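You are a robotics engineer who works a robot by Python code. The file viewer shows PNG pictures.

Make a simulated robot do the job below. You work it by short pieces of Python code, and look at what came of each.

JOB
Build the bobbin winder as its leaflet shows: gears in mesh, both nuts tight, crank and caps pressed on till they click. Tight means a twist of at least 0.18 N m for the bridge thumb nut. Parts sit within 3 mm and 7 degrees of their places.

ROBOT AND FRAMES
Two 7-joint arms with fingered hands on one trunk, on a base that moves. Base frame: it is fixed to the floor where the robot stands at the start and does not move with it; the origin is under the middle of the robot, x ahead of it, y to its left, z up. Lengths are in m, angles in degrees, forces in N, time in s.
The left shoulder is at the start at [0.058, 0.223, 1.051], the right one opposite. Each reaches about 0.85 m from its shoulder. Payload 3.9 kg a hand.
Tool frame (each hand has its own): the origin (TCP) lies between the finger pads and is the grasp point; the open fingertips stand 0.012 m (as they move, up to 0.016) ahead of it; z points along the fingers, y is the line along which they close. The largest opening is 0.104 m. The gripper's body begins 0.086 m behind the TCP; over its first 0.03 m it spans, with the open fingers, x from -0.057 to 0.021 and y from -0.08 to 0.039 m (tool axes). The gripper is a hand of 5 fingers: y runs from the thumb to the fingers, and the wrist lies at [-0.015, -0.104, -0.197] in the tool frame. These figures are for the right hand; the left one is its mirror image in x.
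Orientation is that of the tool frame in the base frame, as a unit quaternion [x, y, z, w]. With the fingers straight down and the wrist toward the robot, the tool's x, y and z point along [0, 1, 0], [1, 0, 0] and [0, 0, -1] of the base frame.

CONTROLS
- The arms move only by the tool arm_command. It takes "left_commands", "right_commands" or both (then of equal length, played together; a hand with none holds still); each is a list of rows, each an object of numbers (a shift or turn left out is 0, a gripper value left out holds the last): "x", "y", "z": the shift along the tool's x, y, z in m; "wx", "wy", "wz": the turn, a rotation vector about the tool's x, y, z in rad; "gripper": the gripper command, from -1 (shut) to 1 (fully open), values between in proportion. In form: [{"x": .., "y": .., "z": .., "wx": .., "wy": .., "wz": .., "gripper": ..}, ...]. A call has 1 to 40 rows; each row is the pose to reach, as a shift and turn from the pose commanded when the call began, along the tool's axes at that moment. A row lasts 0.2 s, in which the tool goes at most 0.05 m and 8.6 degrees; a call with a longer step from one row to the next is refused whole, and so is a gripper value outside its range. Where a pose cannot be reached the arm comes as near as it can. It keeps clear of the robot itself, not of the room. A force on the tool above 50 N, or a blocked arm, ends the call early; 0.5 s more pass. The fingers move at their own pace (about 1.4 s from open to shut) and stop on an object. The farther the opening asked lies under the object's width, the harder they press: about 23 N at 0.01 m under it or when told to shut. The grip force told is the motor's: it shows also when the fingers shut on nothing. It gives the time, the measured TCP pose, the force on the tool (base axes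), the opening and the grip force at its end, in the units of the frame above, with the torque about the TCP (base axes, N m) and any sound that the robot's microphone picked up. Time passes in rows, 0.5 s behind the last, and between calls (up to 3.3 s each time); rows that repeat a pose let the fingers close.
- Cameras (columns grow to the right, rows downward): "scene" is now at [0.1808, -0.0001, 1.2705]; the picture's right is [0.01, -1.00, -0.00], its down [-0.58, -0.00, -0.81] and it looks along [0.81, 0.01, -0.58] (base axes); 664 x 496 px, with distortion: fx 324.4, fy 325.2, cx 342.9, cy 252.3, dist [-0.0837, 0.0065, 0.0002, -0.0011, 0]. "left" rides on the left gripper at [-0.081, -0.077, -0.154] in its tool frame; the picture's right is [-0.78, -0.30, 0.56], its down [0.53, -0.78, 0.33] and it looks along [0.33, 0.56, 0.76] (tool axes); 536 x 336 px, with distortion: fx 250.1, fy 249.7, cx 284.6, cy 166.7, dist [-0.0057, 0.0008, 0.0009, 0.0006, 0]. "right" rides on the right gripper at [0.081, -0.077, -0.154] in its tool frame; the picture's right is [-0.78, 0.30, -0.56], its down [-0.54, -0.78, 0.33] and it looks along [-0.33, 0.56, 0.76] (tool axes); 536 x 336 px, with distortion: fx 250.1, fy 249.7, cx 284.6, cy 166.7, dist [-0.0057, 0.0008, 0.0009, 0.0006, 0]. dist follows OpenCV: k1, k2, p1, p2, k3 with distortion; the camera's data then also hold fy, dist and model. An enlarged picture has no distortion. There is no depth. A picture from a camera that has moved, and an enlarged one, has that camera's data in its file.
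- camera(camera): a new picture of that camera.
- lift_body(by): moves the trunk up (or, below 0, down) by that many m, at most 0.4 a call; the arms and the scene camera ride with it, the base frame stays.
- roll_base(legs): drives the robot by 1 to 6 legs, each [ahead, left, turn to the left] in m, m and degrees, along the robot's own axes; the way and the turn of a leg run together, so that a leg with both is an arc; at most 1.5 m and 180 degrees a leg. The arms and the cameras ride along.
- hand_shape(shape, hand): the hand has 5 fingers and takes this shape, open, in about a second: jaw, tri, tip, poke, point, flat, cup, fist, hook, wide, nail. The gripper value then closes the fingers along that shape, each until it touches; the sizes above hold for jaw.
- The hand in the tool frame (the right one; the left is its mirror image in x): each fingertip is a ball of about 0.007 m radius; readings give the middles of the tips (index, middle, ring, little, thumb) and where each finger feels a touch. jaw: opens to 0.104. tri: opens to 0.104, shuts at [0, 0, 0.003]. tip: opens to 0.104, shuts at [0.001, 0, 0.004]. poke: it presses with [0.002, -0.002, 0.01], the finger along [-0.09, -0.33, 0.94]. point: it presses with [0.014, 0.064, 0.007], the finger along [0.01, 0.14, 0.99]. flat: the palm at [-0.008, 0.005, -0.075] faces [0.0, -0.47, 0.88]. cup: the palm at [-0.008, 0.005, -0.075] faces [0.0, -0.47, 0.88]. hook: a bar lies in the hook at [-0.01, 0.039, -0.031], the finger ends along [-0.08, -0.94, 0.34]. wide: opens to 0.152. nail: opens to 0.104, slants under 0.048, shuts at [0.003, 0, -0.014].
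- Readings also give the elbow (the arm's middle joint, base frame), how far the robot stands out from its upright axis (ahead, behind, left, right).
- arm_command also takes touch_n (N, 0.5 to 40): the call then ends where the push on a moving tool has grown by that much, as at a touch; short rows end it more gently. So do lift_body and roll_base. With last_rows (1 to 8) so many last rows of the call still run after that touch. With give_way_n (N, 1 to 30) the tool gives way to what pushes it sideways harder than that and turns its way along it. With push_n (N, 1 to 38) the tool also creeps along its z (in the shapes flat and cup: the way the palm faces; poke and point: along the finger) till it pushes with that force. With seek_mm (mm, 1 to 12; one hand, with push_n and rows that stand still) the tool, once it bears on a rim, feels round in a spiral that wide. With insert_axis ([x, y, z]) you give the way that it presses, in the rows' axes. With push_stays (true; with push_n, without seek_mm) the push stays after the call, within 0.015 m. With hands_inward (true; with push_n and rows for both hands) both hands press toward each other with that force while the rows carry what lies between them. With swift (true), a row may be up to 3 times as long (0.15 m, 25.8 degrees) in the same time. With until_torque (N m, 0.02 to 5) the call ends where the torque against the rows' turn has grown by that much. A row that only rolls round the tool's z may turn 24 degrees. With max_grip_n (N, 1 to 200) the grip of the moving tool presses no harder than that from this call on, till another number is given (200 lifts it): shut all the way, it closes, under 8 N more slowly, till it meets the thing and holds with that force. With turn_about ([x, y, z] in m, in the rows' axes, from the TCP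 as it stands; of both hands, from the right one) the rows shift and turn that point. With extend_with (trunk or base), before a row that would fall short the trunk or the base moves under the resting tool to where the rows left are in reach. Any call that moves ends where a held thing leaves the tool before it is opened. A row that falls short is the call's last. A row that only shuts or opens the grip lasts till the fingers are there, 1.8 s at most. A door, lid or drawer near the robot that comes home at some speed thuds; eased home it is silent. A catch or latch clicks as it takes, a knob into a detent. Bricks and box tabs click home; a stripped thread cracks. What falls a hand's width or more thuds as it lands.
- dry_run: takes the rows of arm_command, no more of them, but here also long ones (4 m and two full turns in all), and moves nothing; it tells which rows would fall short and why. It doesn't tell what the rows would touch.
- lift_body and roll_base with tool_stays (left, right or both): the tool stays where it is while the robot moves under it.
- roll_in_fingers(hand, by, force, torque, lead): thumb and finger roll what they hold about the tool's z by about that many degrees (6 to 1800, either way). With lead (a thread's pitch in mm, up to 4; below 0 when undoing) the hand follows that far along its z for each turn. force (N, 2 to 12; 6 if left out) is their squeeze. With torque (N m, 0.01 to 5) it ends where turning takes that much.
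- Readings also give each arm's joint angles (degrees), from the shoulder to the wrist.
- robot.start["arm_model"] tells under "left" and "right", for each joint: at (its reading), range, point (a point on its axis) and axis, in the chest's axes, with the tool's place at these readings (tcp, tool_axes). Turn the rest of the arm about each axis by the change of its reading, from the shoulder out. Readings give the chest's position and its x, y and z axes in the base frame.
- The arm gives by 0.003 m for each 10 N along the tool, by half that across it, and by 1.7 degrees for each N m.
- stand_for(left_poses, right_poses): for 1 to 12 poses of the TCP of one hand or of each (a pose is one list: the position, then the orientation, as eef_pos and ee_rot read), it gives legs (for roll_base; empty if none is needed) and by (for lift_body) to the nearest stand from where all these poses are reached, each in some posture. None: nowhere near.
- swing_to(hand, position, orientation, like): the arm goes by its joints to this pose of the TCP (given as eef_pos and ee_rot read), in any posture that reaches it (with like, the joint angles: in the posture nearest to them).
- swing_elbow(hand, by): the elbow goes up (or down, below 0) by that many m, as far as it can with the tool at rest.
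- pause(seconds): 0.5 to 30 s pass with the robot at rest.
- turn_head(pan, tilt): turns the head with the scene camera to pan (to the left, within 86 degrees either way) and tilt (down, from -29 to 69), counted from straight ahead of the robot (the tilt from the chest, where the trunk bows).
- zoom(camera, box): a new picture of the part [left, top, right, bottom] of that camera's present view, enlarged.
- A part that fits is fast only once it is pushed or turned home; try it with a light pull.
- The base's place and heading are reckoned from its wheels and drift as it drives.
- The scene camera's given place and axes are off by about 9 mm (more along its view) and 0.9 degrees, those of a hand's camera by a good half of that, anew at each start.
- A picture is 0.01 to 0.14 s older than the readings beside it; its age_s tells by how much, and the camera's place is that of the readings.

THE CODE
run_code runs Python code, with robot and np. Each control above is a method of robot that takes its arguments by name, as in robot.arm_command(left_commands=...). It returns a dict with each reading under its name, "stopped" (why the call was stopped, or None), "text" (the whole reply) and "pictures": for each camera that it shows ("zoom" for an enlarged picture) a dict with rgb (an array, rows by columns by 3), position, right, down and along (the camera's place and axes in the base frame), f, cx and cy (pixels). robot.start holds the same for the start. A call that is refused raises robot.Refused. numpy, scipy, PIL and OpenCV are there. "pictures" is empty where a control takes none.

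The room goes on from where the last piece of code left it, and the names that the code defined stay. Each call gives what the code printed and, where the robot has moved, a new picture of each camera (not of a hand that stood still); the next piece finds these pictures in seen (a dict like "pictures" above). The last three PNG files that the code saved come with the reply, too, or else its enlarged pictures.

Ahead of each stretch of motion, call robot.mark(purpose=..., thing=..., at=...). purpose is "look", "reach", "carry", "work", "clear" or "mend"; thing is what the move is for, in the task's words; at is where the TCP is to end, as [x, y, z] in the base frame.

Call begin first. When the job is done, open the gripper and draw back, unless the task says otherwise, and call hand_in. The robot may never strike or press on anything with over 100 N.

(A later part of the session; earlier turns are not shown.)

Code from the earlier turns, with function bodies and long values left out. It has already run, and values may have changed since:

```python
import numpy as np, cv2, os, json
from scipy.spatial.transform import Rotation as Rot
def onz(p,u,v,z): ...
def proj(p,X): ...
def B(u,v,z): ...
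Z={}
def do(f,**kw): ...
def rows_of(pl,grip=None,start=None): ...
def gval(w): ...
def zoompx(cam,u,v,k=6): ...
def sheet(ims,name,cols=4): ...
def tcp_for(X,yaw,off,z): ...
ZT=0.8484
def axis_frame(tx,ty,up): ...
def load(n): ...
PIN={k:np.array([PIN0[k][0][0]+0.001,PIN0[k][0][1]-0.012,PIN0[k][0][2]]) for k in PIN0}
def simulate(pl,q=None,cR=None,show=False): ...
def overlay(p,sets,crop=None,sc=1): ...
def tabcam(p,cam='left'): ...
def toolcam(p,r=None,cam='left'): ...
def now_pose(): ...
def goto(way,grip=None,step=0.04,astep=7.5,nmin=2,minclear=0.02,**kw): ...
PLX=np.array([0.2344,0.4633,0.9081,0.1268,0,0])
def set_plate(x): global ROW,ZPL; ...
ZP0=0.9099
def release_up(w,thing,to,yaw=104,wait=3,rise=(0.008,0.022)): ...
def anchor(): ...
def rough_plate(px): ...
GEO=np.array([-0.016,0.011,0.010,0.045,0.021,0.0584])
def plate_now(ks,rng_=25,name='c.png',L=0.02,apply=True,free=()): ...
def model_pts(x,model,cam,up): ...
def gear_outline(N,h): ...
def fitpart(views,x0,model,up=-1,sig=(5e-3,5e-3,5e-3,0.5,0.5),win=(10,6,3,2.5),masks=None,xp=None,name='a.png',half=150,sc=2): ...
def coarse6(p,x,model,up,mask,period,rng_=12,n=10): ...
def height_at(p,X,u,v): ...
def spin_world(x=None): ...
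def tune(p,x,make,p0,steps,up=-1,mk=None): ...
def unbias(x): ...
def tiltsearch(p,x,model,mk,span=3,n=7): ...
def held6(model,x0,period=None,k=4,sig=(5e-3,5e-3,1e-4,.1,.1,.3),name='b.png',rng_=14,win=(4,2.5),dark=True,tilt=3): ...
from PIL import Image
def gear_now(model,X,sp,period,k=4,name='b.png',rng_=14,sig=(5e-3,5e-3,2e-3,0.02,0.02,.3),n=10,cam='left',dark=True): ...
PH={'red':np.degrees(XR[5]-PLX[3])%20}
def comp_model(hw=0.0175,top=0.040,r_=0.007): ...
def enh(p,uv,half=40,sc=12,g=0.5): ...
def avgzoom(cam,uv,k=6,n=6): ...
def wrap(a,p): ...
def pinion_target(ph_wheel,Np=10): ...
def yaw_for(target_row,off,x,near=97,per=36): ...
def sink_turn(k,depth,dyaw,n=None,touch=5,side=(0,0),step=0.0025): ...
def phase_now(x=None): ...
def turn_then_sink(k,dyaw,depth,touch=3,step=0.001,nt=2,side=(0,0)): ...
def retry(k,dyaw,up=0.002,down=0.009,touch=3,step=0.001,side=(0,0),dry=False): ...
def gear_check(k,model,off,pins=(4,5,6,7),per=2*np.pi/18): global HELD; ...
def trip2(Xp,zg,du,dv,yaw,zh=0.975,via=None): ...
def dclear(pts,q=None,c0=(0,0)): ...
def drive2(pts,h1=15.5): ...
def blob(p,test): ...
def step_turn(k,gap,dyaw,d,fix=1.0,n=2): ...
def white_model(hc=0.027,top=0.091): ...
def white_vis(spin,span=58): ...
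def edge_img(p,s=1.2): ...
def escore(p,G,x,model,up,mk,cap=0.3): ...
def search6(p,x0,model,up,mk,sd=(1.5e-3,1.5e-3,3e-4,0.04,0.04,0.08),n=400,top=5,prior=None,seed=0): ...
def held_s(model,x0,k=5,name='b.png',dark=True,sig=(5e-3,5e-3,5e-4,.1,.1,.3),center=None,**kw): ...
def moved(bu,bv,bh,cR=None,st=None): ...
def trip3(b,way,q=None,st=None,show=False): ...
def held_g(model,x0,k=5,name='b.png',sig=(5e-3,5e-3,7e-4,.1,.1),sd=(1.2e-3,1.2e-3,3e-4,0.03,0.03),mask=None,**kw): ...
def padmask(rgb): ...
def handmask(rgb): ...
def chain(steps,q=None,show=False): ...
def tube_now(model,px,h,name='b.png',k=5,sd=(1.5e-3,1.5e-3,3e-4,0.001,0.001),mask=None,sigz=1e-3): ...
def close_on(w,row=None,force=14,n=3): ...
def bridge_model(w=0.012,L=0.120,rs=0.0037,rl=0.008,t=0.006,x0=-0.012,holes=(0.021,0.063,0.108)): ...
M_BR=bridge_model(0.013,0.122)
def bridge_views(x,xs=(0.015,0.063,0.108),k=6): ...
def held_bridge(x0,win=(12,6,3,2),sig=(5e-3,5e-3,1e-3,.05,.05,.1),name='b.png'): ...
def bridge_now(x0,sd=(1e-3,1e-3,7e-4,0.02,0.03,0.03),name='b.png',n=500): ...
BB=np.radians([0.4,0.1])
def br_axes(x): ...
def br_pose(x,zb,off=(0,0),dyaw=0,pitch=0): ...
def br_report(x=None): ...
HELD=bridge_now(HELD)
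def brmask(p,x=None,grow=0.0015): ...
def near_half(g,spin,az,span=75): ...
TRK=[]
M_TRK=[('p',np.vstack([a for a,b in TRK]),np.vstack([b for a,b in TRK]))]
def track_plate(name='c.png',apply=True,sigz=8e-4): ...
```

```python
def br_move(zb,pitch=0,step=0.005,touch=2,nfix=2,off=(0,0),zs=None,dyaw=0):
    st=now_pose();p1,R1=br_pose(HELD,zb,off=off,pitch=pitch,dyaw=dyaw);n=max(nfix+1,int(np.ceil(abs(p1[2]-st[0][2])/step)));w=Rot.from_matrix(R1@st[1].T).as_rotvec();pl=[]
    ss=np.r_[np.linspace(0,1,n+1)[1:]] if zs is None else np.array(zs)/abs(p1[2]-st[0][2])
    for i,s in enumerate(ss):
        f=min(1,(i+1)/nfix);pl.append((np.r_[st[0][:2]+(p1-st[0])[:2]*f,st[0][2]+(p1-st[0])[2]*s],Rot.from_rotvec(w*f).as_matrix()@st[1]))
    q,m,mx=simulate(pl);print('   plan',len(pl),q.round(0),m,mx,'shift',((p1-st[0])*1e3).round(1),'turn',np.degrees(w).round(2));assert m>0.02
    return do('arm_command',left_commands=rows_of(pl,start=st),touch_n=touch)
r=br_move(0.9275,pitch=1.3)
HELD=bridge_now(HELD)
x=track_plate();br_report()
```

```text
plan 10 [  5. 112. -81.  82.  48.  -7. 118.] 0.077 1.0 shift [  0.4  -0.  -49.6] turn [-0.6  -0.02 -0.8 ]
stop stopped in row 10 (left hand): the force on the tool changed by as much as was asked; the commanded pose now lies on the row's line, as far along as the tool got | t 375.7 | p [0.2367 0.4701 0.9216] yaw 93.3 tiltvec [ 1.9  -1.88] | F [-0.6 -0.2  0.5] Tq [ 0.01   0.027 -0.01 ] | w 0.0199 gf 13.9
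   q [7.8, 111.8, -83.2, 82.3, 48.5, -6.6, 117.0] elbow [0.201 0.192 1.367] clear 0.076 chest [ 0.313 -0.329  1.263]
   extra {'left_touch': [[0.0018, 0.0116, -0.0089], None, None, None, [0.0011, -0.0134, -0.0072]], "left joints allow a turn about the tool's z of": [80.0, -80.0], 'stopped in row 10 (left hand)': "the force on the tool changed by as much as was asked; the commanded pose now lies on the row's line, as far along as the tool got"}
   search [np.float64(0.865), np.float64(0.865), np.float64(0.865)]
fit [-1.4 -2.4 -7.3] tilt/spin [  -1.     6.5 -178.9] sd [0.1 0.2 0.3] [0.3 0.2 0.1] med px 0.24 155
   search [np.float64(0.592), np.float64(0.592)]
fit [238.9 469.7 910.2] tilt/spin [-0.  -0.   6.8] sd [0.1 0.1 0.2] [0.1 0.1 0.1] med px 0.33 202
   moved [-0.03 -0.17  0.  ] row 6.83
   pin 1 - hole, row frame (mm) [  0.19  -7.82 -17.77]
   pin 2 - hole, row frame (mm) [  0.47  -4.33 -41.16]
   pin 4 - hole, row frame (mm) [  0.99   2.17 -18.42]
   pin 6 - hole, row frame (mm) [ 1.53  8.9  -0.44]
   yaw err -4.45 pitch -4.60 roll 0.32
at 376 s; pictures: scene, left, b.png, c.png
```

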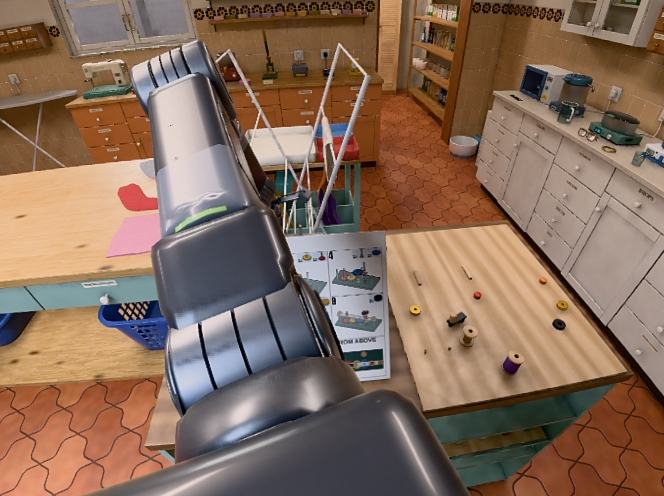

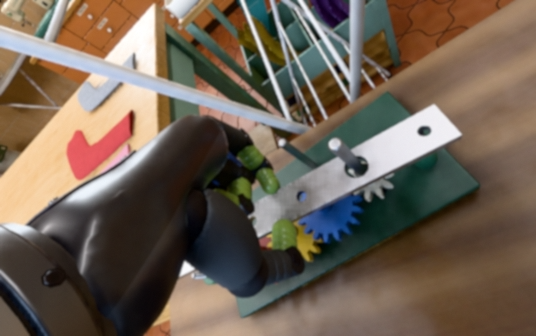

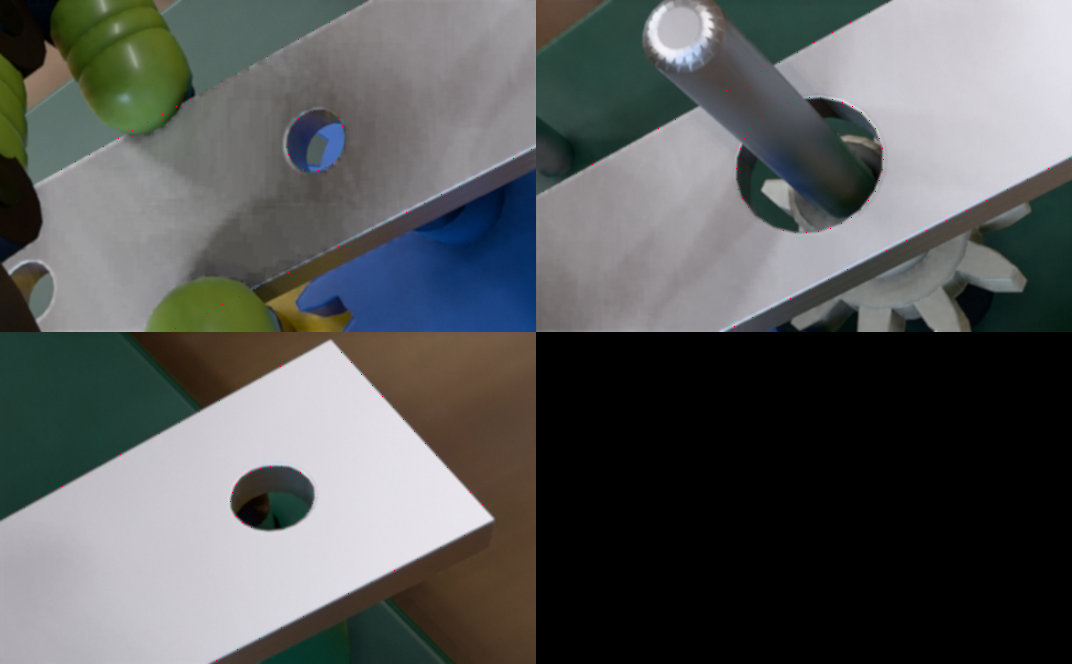

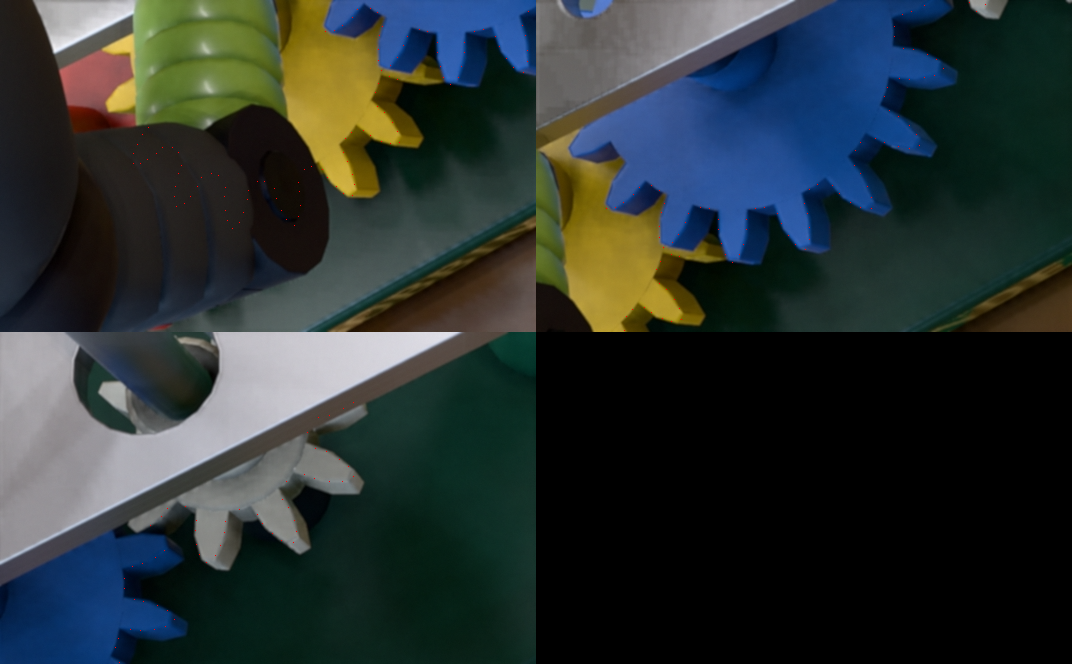

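```python
robot.mark(purpose='mend',thing='bridge',at=list(B(PLX[0],PLX[1],0.925)))
st=now_pose();zb=(st[0]+st[1]@HELD[:3])[2]+0.003;p1,R1=br_pose(HELD,zb,pitch=4.6);w=Rot.from_matrix(R1@st[1].T).as_rotvec();print(np.degrees(w),(p1-st[0])*1e3)
pl=[(st[0]+[0,0,0.0015],st[1]),(st[0]+[0,0,0.003],st[1])]+[(st[0]+[0,0,0.003]+(p1-st[0]-[0,0,0.003])*s,Rot.from_rotvec(w*s).as_matrix()@st[1]) for s in (0.2,0.45,0.7,0.9,1.0)]
r=do('arm_command',left_commands=rows_of(pl,grip=gval(0.0135),start=st),max_grip_n=20)
HELD=bridge_now(HELD)
x=track_plate(name=None);br_report()
```

```text
[0.6739 0.0512 4.3988] [0.6287 0.623  3.0249]
stop None | t 377.6 | p [0.2366 0.4724 0.9249] yaw 97.7 tiltvec [ 1.84 -1.37] | F [-0.4 -0.2 -1. ] Tq [ 0.013 -0.027 -0.03 ] | w 0.0199 gf 14.6
   q [4.4, 112.3, -80.2, 83.0, 52.6, -9.3, 117.7] elbow [0.208 0.195 1.37 ] clear 0.077 chest [ 0.313 -0.329  1.263]
   extra {'left_touch': [[0.0021, 0.0121, -0.0082], None, None, None, [0.0008, -0.0142, -0.0076]], "left joints allow a turn about the tool's z of": [90.0, -100.0]}
   search [np.float64(0.875), np.float64(0.875), np.float64(0.875)]
fit [-1.4 -2.4 -7.3] tilt/spin [  -1.     5.4 -178.9] sd [0.1 0.2 0.3] [0.3 0.2 0.1] med px 0.24 153
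   search [np.float64(0.587), np.float64(0.587)]
fit [239.6 468.1 910.4] tilt/spin [-0.  -0.   6.8] sd [0.1 0.1 0.2] [0.1 0.1 0.1] med px 0.29 213
   moved [ 0.74 -1.56  0.24] row 6.81
   pin 1 - hole, row frame (mm) [  0.77  -1.39 -17.81]
   pin 2 - hole, row frame (mm) [  0.86  -1.15 -42.  ]
   pin 4 - hole, row frame (mm) [  1.02  -0.69 -20.76]
   pin 6 - hole, row frame (mm) [ 1.19 -0.21 -4.33]
   yaw err -0.31 pitch -3.58 roll 0.30
at 378 s; pictures: scene, left, b.png
```

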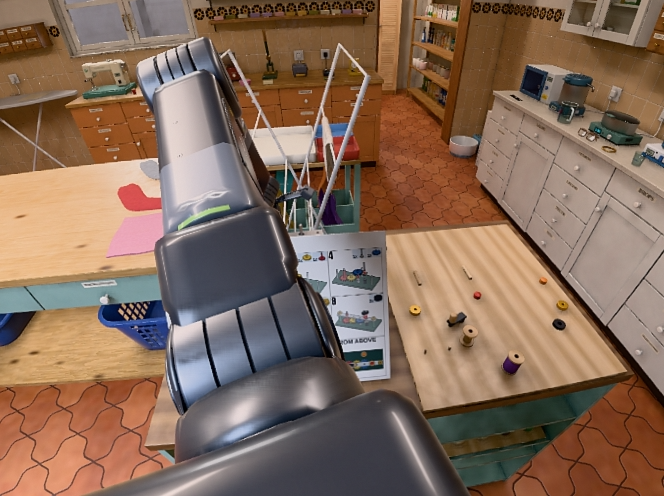

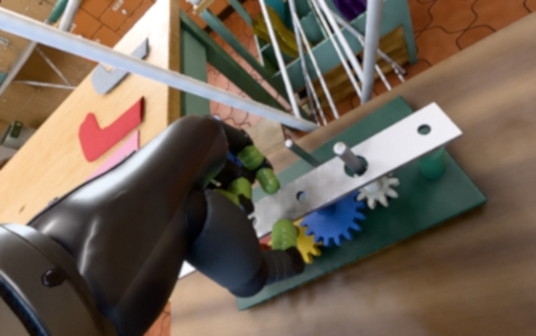

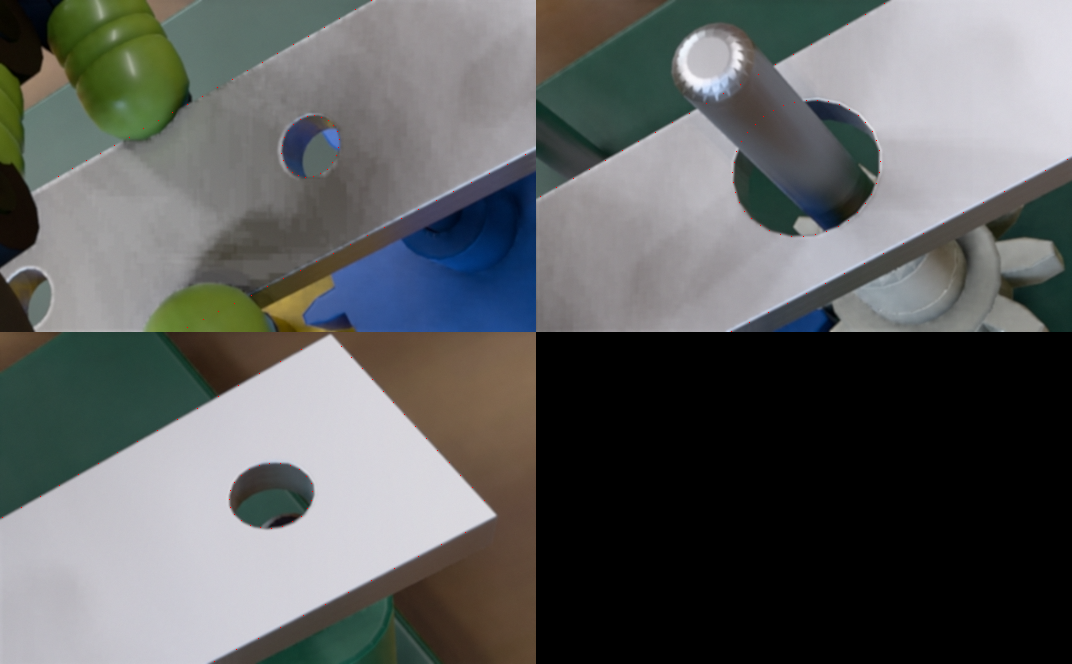

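```python
robot.mark(purpose='carry',thing='bridge',at=list(B(PLX[0],PLX[1],0.896)))
zb=(now_pose()[0]+now_pose()[1]@HELD[:3])[2]
r=br_move(zb-0.008,pitch=3.5,step=0.001,nfix=2,touch=2.5)
HELD=bridge_now(HELD)
x=track_plate(name=None);br_report()
```

```text
plan 8 [  8. 111. -82.  83.  50. -11. 119.] 0.071 1.3 shift [ 1.1 -0.6 -8. ] turn [ 0.33 -0.04  0.29]
stop None | t 379.5 | p [0.2381 0.47   0.9164] yaw 98.2 tiltvec [ 2.07 -0.93] | F [ 0.3  0.1 -0.6] Tq [-0.014 -0.018 -0.01 ] | w 0.0196 gf 13.8
   q [8.2, 111.0, -82.1, 82.9, 49.8, -11.4, 119.3] elbow [0.2   0.195 1.366] clear 0.071 chest [ 0.313 -0.329  1.263]
   extra {'left_touch': [[0.0007, 0.0118, -0.0076], None, None, None, [0.0013, -0.0137, -0.0074]], "left joints allow a turn about the tool's z of": [80.0, -100.0]}
   search [np.float64(0.849), np.float64(0.849), np.float64(0.847)]
fit [-1.7 -2.3 -7.1] tilt/spin [  -1.1    3.6 -180.2] sd [0.  0.2 0.3] [0.3 0.2 0.1] med px 0.24 160
   search [np.float64(0.478), np.float64(0.478)]
fit [238.8 470.6 911. ] tilt/spin [-0.   0.   6.8] sd [0.1 0.1 0.2] [0.1 0.1 0.1] med px 0.31 196
   moved [-0.78  2.49  0.6 ] row 6.77
   pin 1 - hole, row frame (mm) [-0.71  3.15 -6.57]
   pin 2 - hole, row frame (mm) [ -0.67   1.91 -32.21]
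   pin 4 - hole, row frame (mm) [ -0.6   -0.39 -13.66]
   pin 6 - hole, row frame (mm) [-0.53 -2.78 -0.03]
   yaw err 1.57 pitch -1.74 roll -0.28
at 380 s; pictures: scene, left, b.png
```

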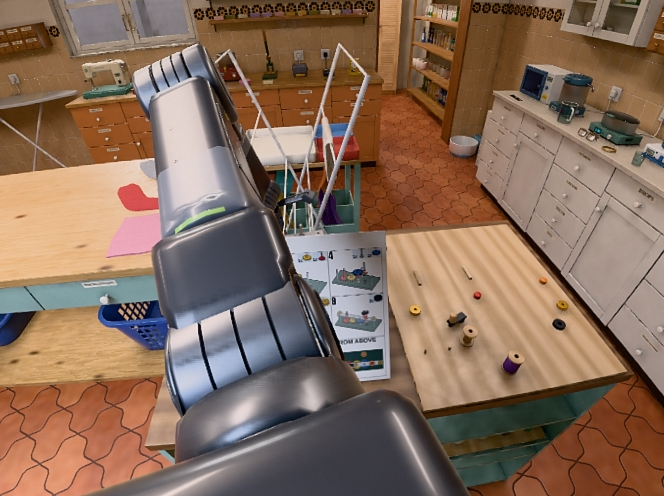

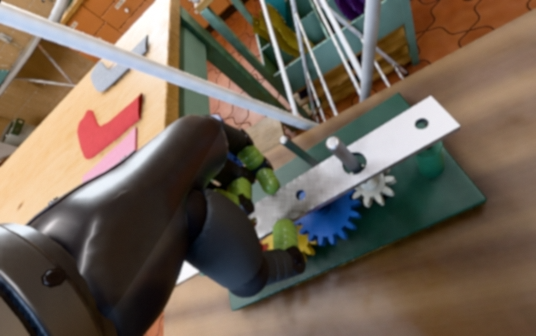

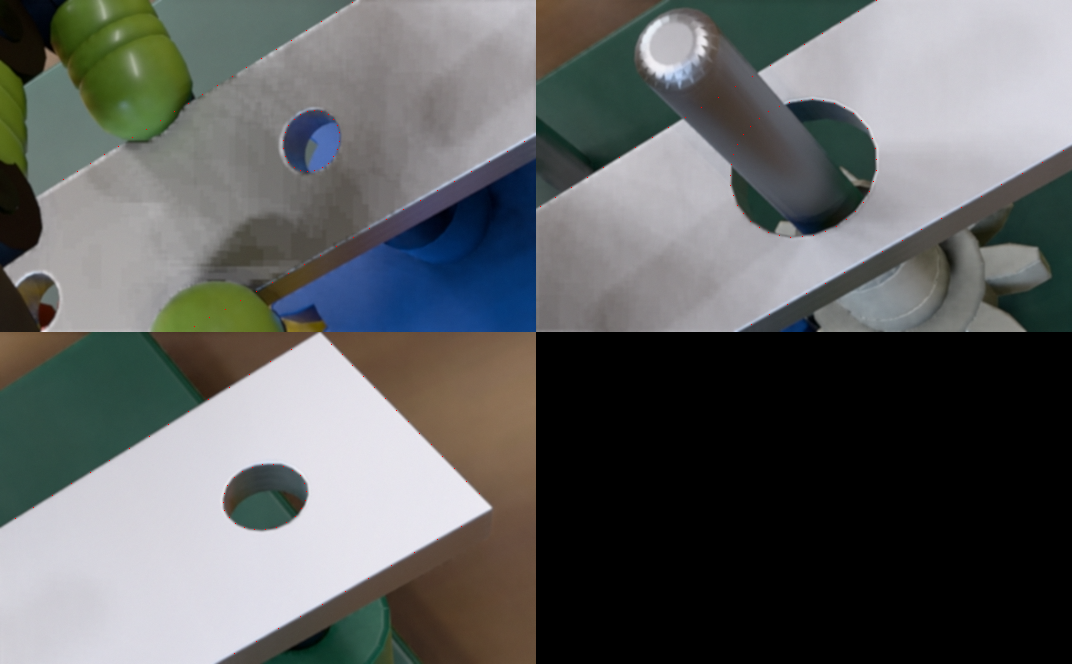

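```python
def br_sweep(seq,touch=4):
    """seq: (along, across, down) of the bridge's middle in m and (yaw, pitch right end down) in degrees, from the present pose"""
    st=now_pose();c=st[0]+st[1]@HELD[:3];a=PLX[3];w1=np.array([np.cos(a),np.sin(a),0]);w2=np.array([-np.sin(a),np.cos(a),0]);pl=[]
    for al,ac,dn,yw_,pt_ in seq:
        Q=Rot.from_rotvec([0,0,np.radians(yw_)]).as_matrix()@Rot.from_rotvec(w2*np.radians(pt_)).as_matrix();pl.append((c+w1*al+w2*ac-[0,0,dn]+Q@(st[0]-c),Q@st[1]))
    return do('arm_command',left_commands=rows_of(pl,start=st),touch_n=touch)
r=br_sweep([(-0.0003,0.0001,0,-0.5,0.1),(-0.0005,0.0002,0,-1.0,0.25),(-0.0005,0.0002,0,-1.4,0.5),(-0.0005,0.0002,0.0003,-1.7,0.8),(-0.0005,0.0002,0.0006,-1.9,1.1),(-0.0005,0.0002,0.001,-1.7,1.4),(-0.0005,0.0002,0.0015,-1.6,1.5)])
HELD=bridge_now(HELD)
x=track_plate(name=None);br_report()
```

```text
stop None | t 381.1 | p [0.237  0.4704 0.9144] yaw 96.3 tiltvec [ 0.61 -0.9 ] | F [ 0.6  0.1 -1.5] Tq [-0.005 -0.036  0.02 ] | w 0.0196 gf 14.4
   q [8.0, 110.8, -81.7, 82.9, 48.6, -11.8, 118.1] elbow [0.2   0.197 1.364] clear 0.071 chest [ 0.313 -0.329  1.263]
   extra {'left_touch': [[0.0007, 0.0124, -0.0079], None, None, None, [0.0009, -0.0139, -0.0082]], "left joints allow a turn about the tool's z of": [80.0, -100.0]}
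   search [np.float64(0.89), np.float64(0.889), np.float64(0.887)]
fit [-1.8 -2.4 -7.2] tilt/spin [  -1.     5.  -180.5] sd [0.1 0.2 0.3] [0.3 0.2 0.1] med px 0.25 155
   search [np.float64(0.543), np.float64(0.543)]
fit [239.1 468.3 910.7] tilt/spin [-0.   0.   6.7] sd [0.1 0.1 0.2] [0.1 0.1 0.1] med px 0.3 201
   moved [ 0.23 -2.3  -0.32] row 6.73
   pin 1 - hole, row frame (mm) [ -0.73   0.21 -10.54]
   pin 2 - hole, row frame (mm) [ -0.59   0.16 -34.  ]
   pin 4 - hole, row frame (mm) [ -0.33   0.06 -11.41]
   pin 6 - hole, row frame (mm) [-0.06 -0.04  6.42]
   yaw err 0.07 pitch -4.50 roll -0.55
at 381 s; pictures: scene, b.png
```

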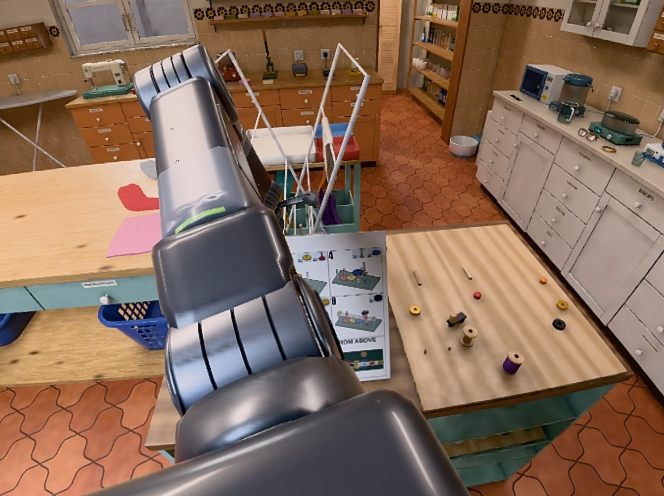

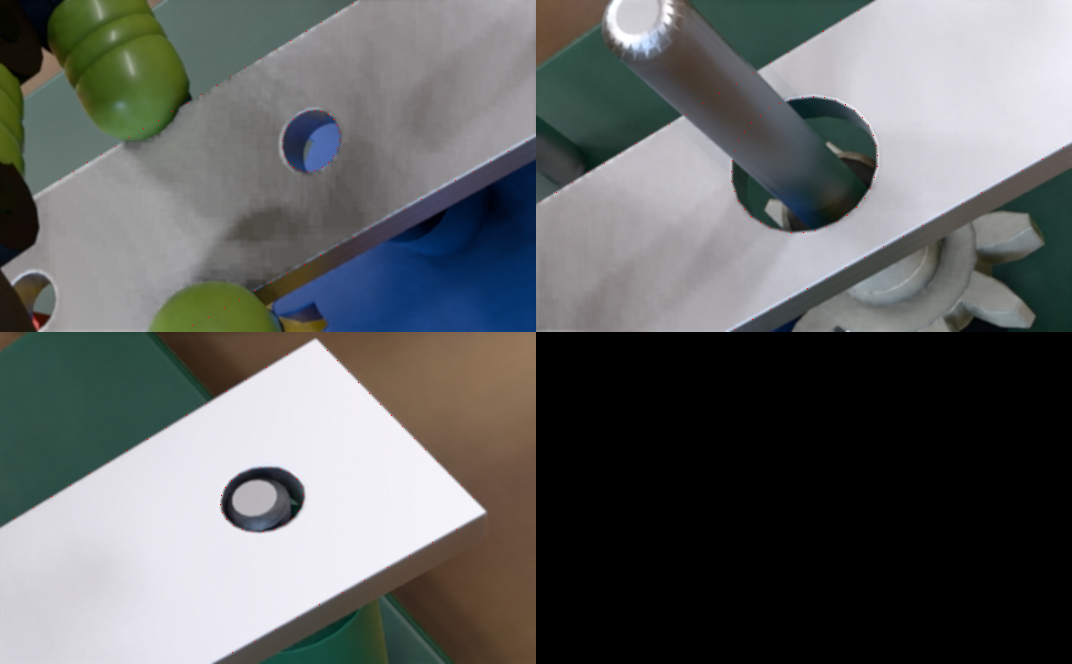

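```python
seq=[(-0.00035*min(1,s*2),0.0001,0.0085*s,0,-4.5*s) for s in np.linspace(0,1,11)[1:]]+[(-0.00035,0.0001,0.0085+z_,0,-4.5) for z_ in (0.001,0.002)]
r=br_sweep(seq,touch=3)
HELD=bridge_now(HELD)
x=track_plate(name=None);br_report()
```

```text
stop None | t 383.9 | p [0.2368 0.4711 0.9058] yaw 96.5 tiltvec [ 4.58 -0.6 ] | F [-0.1 -0.2 -0.4] Tq [0.    0.022 0.   ] | w 0.0196 gf 14.2
   q [19.6, 109.2, -90.8, 81.7, 41.1, -10.0, 123.8] elbow [0.183 0.191 1.348] clear 0.063 chest [ 0.313 -0.329  1.263]
   extra {'left_touch': [[0.0012, 0.0125, -0.0082], None, None, None, [0.0014, -0.0147, -0.0076]], "left joints allow a turn about the tool's z of": [70.0, -110.0]}
   search [np.float64(0.852), np.float64(0.852), np.float64(0.849)]
fit [-1.7 -2.4 -7.2] tilt/spin [  -1.2    5.6 -180.5] sd [0.1 0.2 0.4] [0.3 0.3 0.1] med px 0.21 147
   search [np.float64(0.448), np.float64(0.448)]
fit [238.  469.2 910. ] tilt/spin [ 0.  -0.   6.8] sd [0.1 0.1 0.2] [0.1 0.1 0.1] med px 0.27 165
   moved [-1.06  0.86 -0.68] row 6.76
   pin 1 - hole, row frame (mm) [0.6  1.44 7.27]
   pin 2 - hole, row frame (mm) [  0.61   1.17 -19.02]
   pin 4 - hole, row frame (mm) [ 0.62  0.67 -1.71]
   pin 6 - hole, row frame (mm) [ 0.63  0.15 10.65]
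   yaw err 0.34 pitch -0.90 roll -0.39
at 384 s; pictures: scene, left, b.png
```

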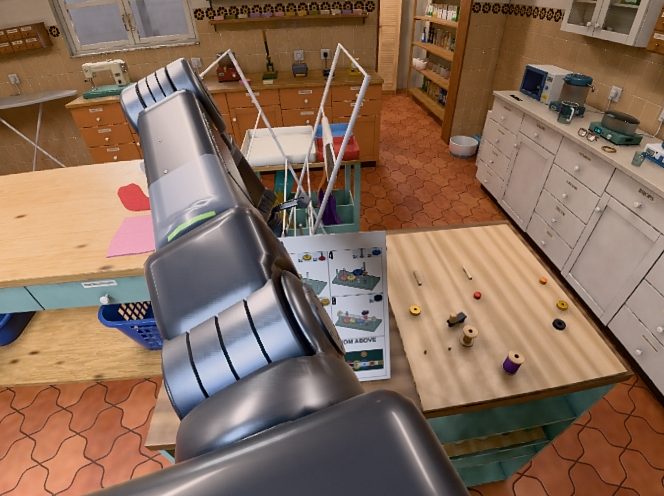

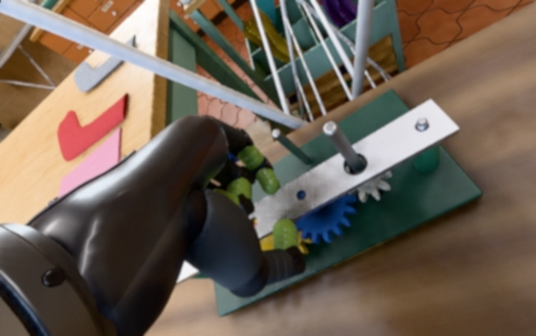

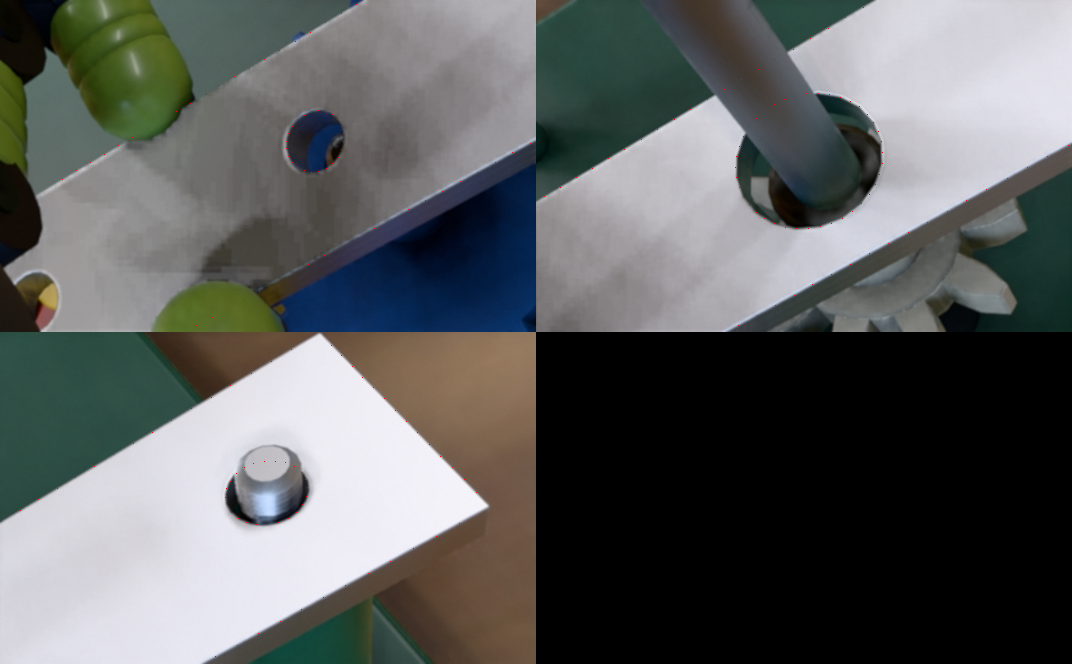

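```python
seq=[(0.0003,0.0004,z_,0,-0.9*min(1,z_/0.006)) for z_ in (0.001,0.002,0.003,0.004,0.0055,0.007,0.008,0.009,0.0097,0.0104)]
r=br_sweep(seq,touch=2.5)
HELD=bridge_now(HELD)
br_report()
```

```text
stop None | t 386.1 | p [0.2375 0.4717 0.8936] yaw 96.5 tiltvec [ 5.42 -0.24] | F [-0.4 -0.3 -0.8] Tq [-0.005 -0.036  0.02 ] | w 0.0196 gf 15.1
   q [24.8, 107.7, -94.7, 80.5, 37.7, -10.5, 125.9] elbow [0.177 0.192 1.337] clear 0.057 chest [ 0.313 -0.329  1.263]
   extra {'left_touch': [[0.0015, 0.0121, -0.0087], None, None, None, [0.0006, -0.0136, -0.0078]], "left joints allow a turn about the tool's z of": [70.0, -100.0]}
   search [np.float64(0.787), np.float64(0.783), np.float64(0.774)]
fit [-1.7 -2.4 -7.1] tilt/spin [  -1.     5.4 -180.4] sd [0.1 0.3 0.5] [0.3 0.3 0.2] med px 0.24 154
   pin 1 - hole, row frame (mm) [-2.47 -0.49 19.19]
   pin 2 - hole, row frame (mm) [-2.47 -0.68 -7.86]
   pin 4 - hole, row frame (mm) [-2.47 -1.04  8.06]
   pin 6 - hole, row frame (mm) [-2.47 -1.41 18.97]
   yaw err 0.24 pitch 0.06 roll -0.59
at 386 s; pictures: scene, left, b.png
```

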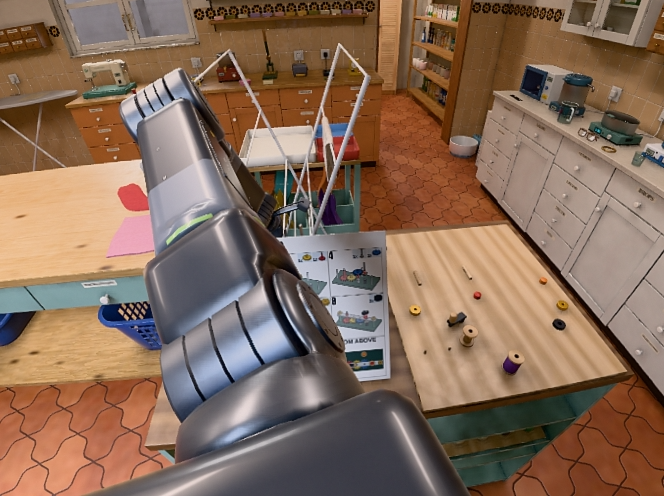

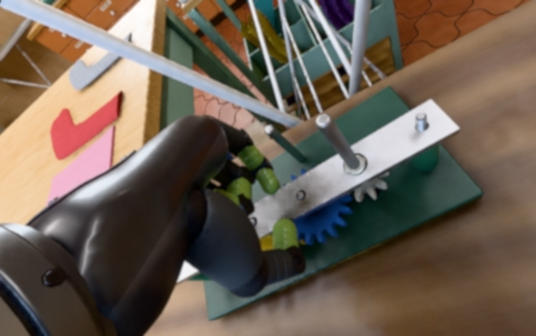

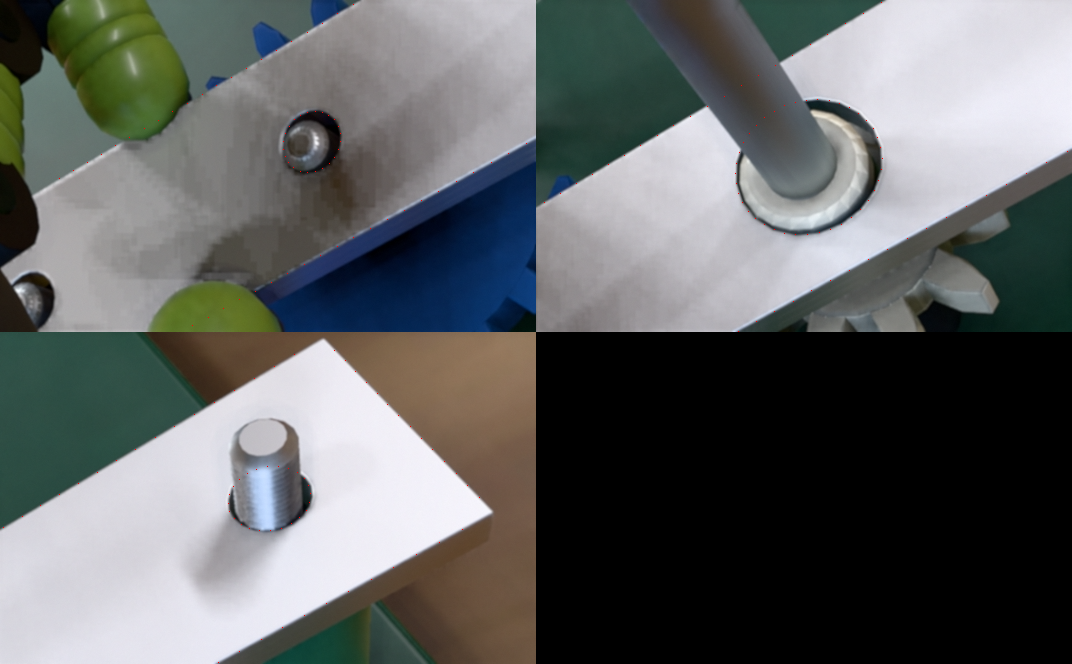

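```python
r=release_up(0.036,'bridge',(0.235,0.46,0.992),yaw=100,wait=3,rise=(0.008,0.025,0.05,0.075))
Image.fromarray(zoompx('left',345,215,2)['rgb']).resize((1072,664),Image.LANCZOS).save('now.png')
for b in ((0.68,-0.45,15.5),(0.70,-0.42,15.5),(0.66,-0.40,15.5)):
  for yaw in (85,100):
    print(b,yaw);chain([('b',b),('a',[((0.562,0.24,0.92),yaw),((0.556,0.235,0.863),yaw)]),('a',[((0.56,0.24,0.92),yaw),((b[0]-0.11,b[1]+0.785,0.995),102)])])
```

```text
plan [ -4. 125. -76.  92.  56.  -8. 122.] 0.057 5.8
stop None | t 389.3 | p [0.2336 0.4586 0.9916] yaw 99.7 tiltvec [ 0.18 -0.18] | F [-0.2 -0.1  0.6] Tq [0.   0.   0.02] | w 0.036 gf 0.1
   q [-2.9, 124.2, -77.5, 91.9, 55.1, -8.0, 121.8] elbow [0.23  0.172 1.43 ] clear 0.095 chest [ 0.313 -0.329  1.263]
   extra {"left joints allow a turn about the tool's z of": [110.0, -10.0]}
(0.68, -0.45, 15.5) 85
  drive [ 0.68 -0.45 15.5 ] tcp [0.567 0.332 0.991] 100 clear 0.017
  arm rows 7 q [  53.  116. -119.  103.    4.  -26.  135.] elbow [0.44 0.03 1.33] clear 0.016 margin 28 dq 14.0
  arm rows 7 q [ -6. 125. -75.  92.  62.  -9. 119.] elbow [0.57 0.05 1.43] clear 0.018 margin 22 dq 12.7
(0.68, -0.45, 15.5) 100
  drive [ 0.68 -0.45 15.5 ] tcp [0.567 0.332 0.991] 100 clear 0.017
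  arm rows 7 q [  34.  111. -106.  104.   16.  -33.  146.] elbow [0.48 0.05 1.34] clear 0.032 margin 26 dq 11.0
  arm rows 7 q [ -6. 125. -75.  92.  63.  -9. 117.] elbow [0.57 0.05 1.43] clear 0.032 margin 22 dq 10.1
(0.7, -0.42, 15.5) 85
  drive [ 0.7  -0.42 15.5 ] tcp [0.587 0.362 0.991] 100 clear 0.04
  arm rows 8 q [  59.  121. -126.  107.    0.  -28.  133.] elbow [0.43 0.04 1.33] clear 0.016 margin 21 dq 14.0
  arm rows 8 q [ -7. 125. -75.  92.  61.  -9. 119.] elbow [0.6  0.08 1.43] clear 0.018 margin 22 dq 12.0
(0.7, -0.42, 15.5) 100
  drive [ 0.7  -0.42 15.5 ] tcp [0.587 0.362 0.991] 100 clear 0.04
  arm rows 8 q [  43.  115. -116.  110.   10.  -36.  147.] elbow [0.48 0.07 1.35] clear 0.032 margin 25 dq 11.8
  arm rows 8 q [ -6. 125. -75.  92.  63.  -9. 118.] elbow [0.59 0.08 1.43] clear 0.032 margin 22 dq 10.2
(0.66, -0.4, 15.5) 85
  drive [ 0.66 -0.4  15.5 ] tcp [0.547 0.382 0.991] 100 clear 0.046
  arm rows 8 q [  48.  116. -118.  113.   -0.  -35.  141.] elbow [0.43 0.08 1.34] clear 0.016 margin 29 dq 12.3
  arm rows 8 q [ -6. 125. -75.  92.  62.  -9. 118.] elbow [0.55 0.1  1.43] clear 0.018 margin 22 dq 11.6
(0.66, -0.4, 15.5) 100
  drive [ 0.66 -0.4  15.5 ] tcp [0.547 0.382 0.991] 100 clear 0.046
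  arm rows 8 q [  33.  112. -105.  115.   12.  -43.  151.] elbow [0.46 0.1  1.35] clear 0.032 margin 21 dq 10.3
  arm rows 8 q [ -5. 125. -75.  92.  63.  -9. 117.] elbow [0.55 0.1  1.43] clear 0.033 margin 22 dq 9.5
at 389 s; pictures: scene, left, now.png
```

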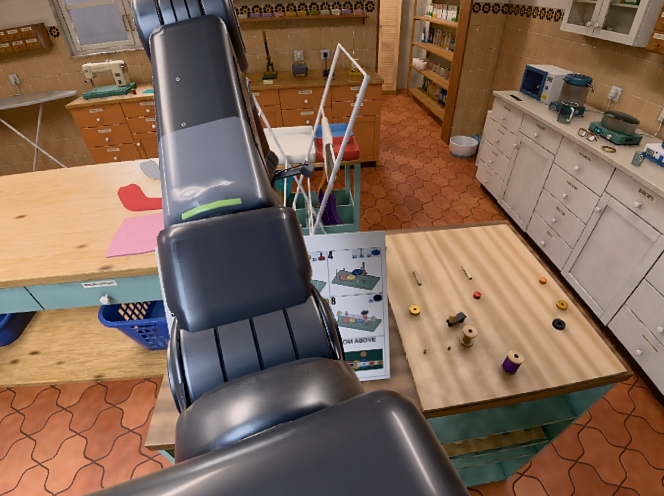

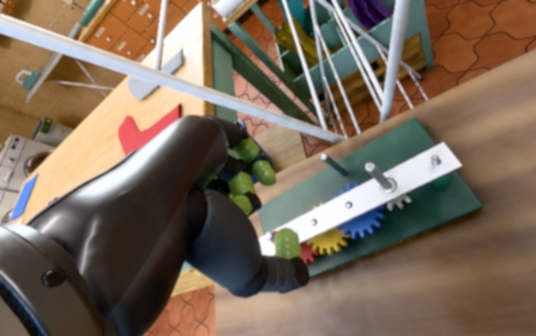

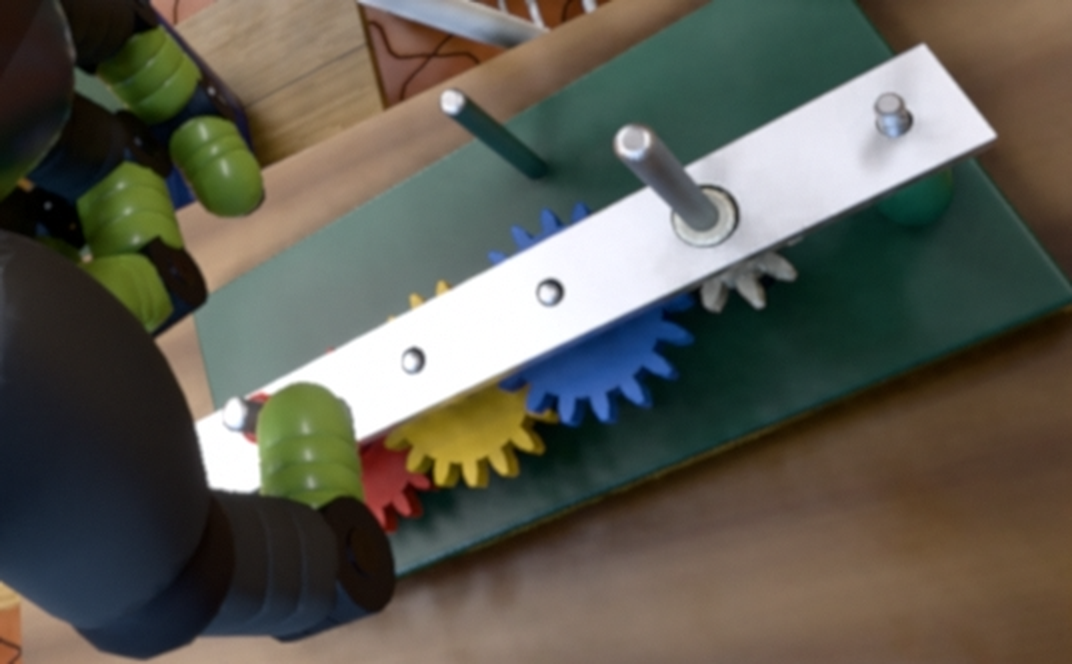

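```python
def poly_outline(N,R_,h,n=3):
    P=[];D=[]
    for i in range(N):
        a,b=2*np.pi*(i-0.5)/N,2*np.pi*(i+0.5)/N;A=np.array([R_*np.cos(a),R_*np.sin(a),h]);B_=np.array([R_*np.cos(b),R_*np.sin(b),h])
        for s in np.linspace(0.18,0.82,n): P.append(A+(B_-A)*s);D.append((B_-A)/np.linalg.norm(B_-A))
    return ('p',np.array(P),np.array(D))
def nut_model(R_=0.013,top=0.016,low=0.006,hole=0.0031): return [poly_outline(12,R_,top-0.0003,4),('c',top,hole,'all'),('c',low,R_*0.985,'near')]
p=Z['nut1B'];mk=padmask(p['rgb']);X=onz(p,261,160,ZT+0.016);X[2]=ZT
x=coarse6(p,np.r_[X,0,0,0.],nut_model()[:2],1,mk,2*np.pi/12,8,8)
x=fitpart([p],x,nut_model()[:2],up=1,sig=(5e-3,5e-3,1e-5,1e-4,1e-4,.3),win=(5,3,2),name=None,masks=[mk])
prm=tune(p,x,lambda R_,low,hole:nut_model(R_,0.016,low,hole),(0.013,0.006,0.0031),(0.00015,0.0005,0.0001),up=1,mk=mk);print(prm)
M_N=nut_model(prm[0],0.016,prm[1],prm[2])
o1=overlay(p,[model_pts(x,M_N,p['position'],1)[0]],crop=(x[:3]+[0,0,0.012],100),sc=3)
p2=load('026_zoom');o2=cv2.resize(p2['rgb'][145:205,326:386],(600,600),interpolation=cv2.INTER_CUBIC)
sheet([o1,o2],'a.png',2)
```

```text
fit [553.1 236.4 848.4] tilt/spin [ 0.  -0.  -2.9] sd [0.1 0.1 0. ] [0. 0. 3.] med px 0.45 108
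[0.013  0.007  0.0035]
at 389 s; pictures: a.png
```

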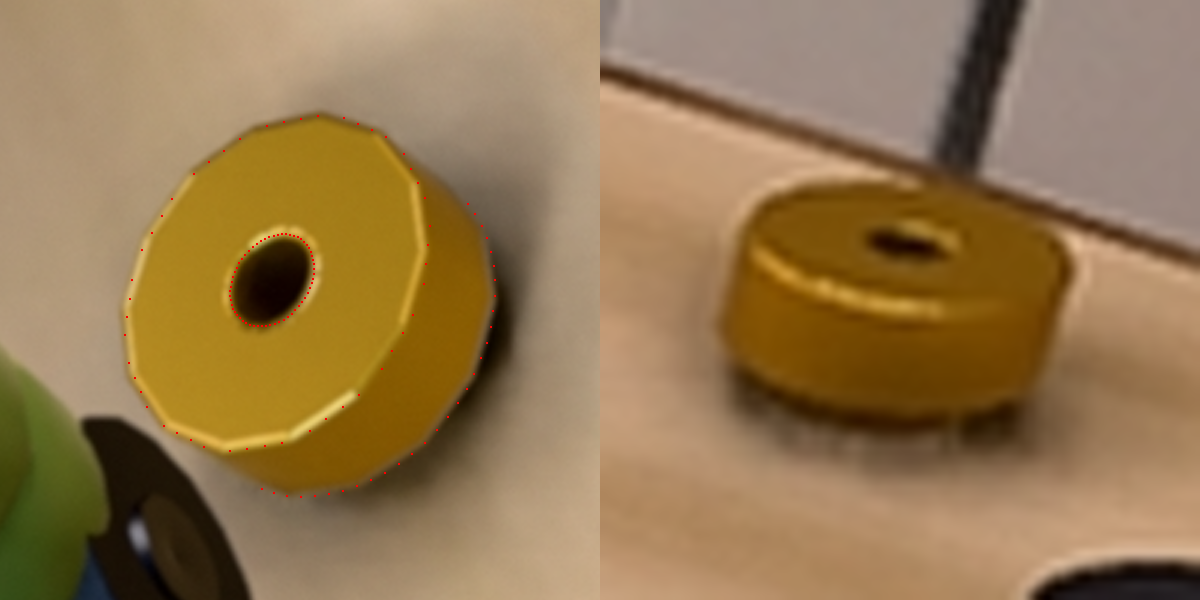

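```python
M_N=[poly_outline(14,0.0131,0.0157,3),('c',0.016,0.0035,'all'),('c',0.007,0.0128,'near')]
TIPP=(-0.001,0)
robot.mark(purpose='reach',thing='thumb nut',at=list(B(0.556,0.235,0.905)))
r=drive2([(0.675,-0.405)])
r=do('hand_shape',shape='tip',hand='left')
r=goto([((0.562,0.26,0.95),101),(tcp_for((0.556,0.237,0),101,TIPP,0.905),101)],grip=gval(0.04))
print(r['left_fingertips'])
Image.fromarray(robot.camera(camera='left')['pictures']['left']['rgb']).resize((1072,672),Image.LANCZOS).save('now.png')
```

```text
stop None | t 391.7 | p [0.5551 0.3804 0.9904] yaw 100.3 tiltvec [ 0.4  -0.11] | F [ 0.1 -1.4  0.8] Tq [-0.014 -0.018  0.02 ] | w 0.036 gf 0.1
   q [-3.0, 124.2, -77.6, 91.9, 55.1, -7.9, 121.8] elbow [0.56  0.092 1.432] clear 0.066 chest [ 0.644 -0.406  1.264]
   base [ 0.6771 -0.3973 16.2333] min clear 0.045
stop None | t 392.6 | p [0.5577 0.3806 0.9912] yaw 100.3 tiltvec [ 0.18 -0.18] | F [-0.3  0.7 -0.1] Tq [ 0.014  0.018 -0.03 ] | w 0.0972 gf 0.1
   q [-3.1, 124.2, -77.5, 91.9, 55.2, -7.9, 121.8] elbow [0.559 0.095 1.433] clear 0.067 chest [ 0.646 -0.407  1.264]
   plan: rows 7 q [  33.  120. -103.  119.   16.  -40.  145.] clear 0.029 max dq 9.7
stop None | t 394.6 | p [0.5544 0.2371 0.9055] yaw 101.0 tiltvec [-0.25  0.04] | F [-0.1 -0.3  0.3] Tq [-0.018 -0.009  0.   ] | w 0.0388 gf 0.0
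   q [34.0, 119.9, -103.3, 118.2, 16.9, -39.9, 143.5] elbow [0.46  0.077 1.384] clear 0.027 chest [ 0.645 -0.406  1.265]
   extra {"left joints allow a turn about the tool's z of": [360.0, -110.0]}
[[0.0002, 0.0275, 0.0027], [0.0094, -0.0044, -0.0466], [0.0253, -0.0058, -0.0553], [0.0359, -0.008, -0.0618], [0.0001, -0.0282, 0.0032]]
at 395 s; pictures: scene, right, left, now.png
```

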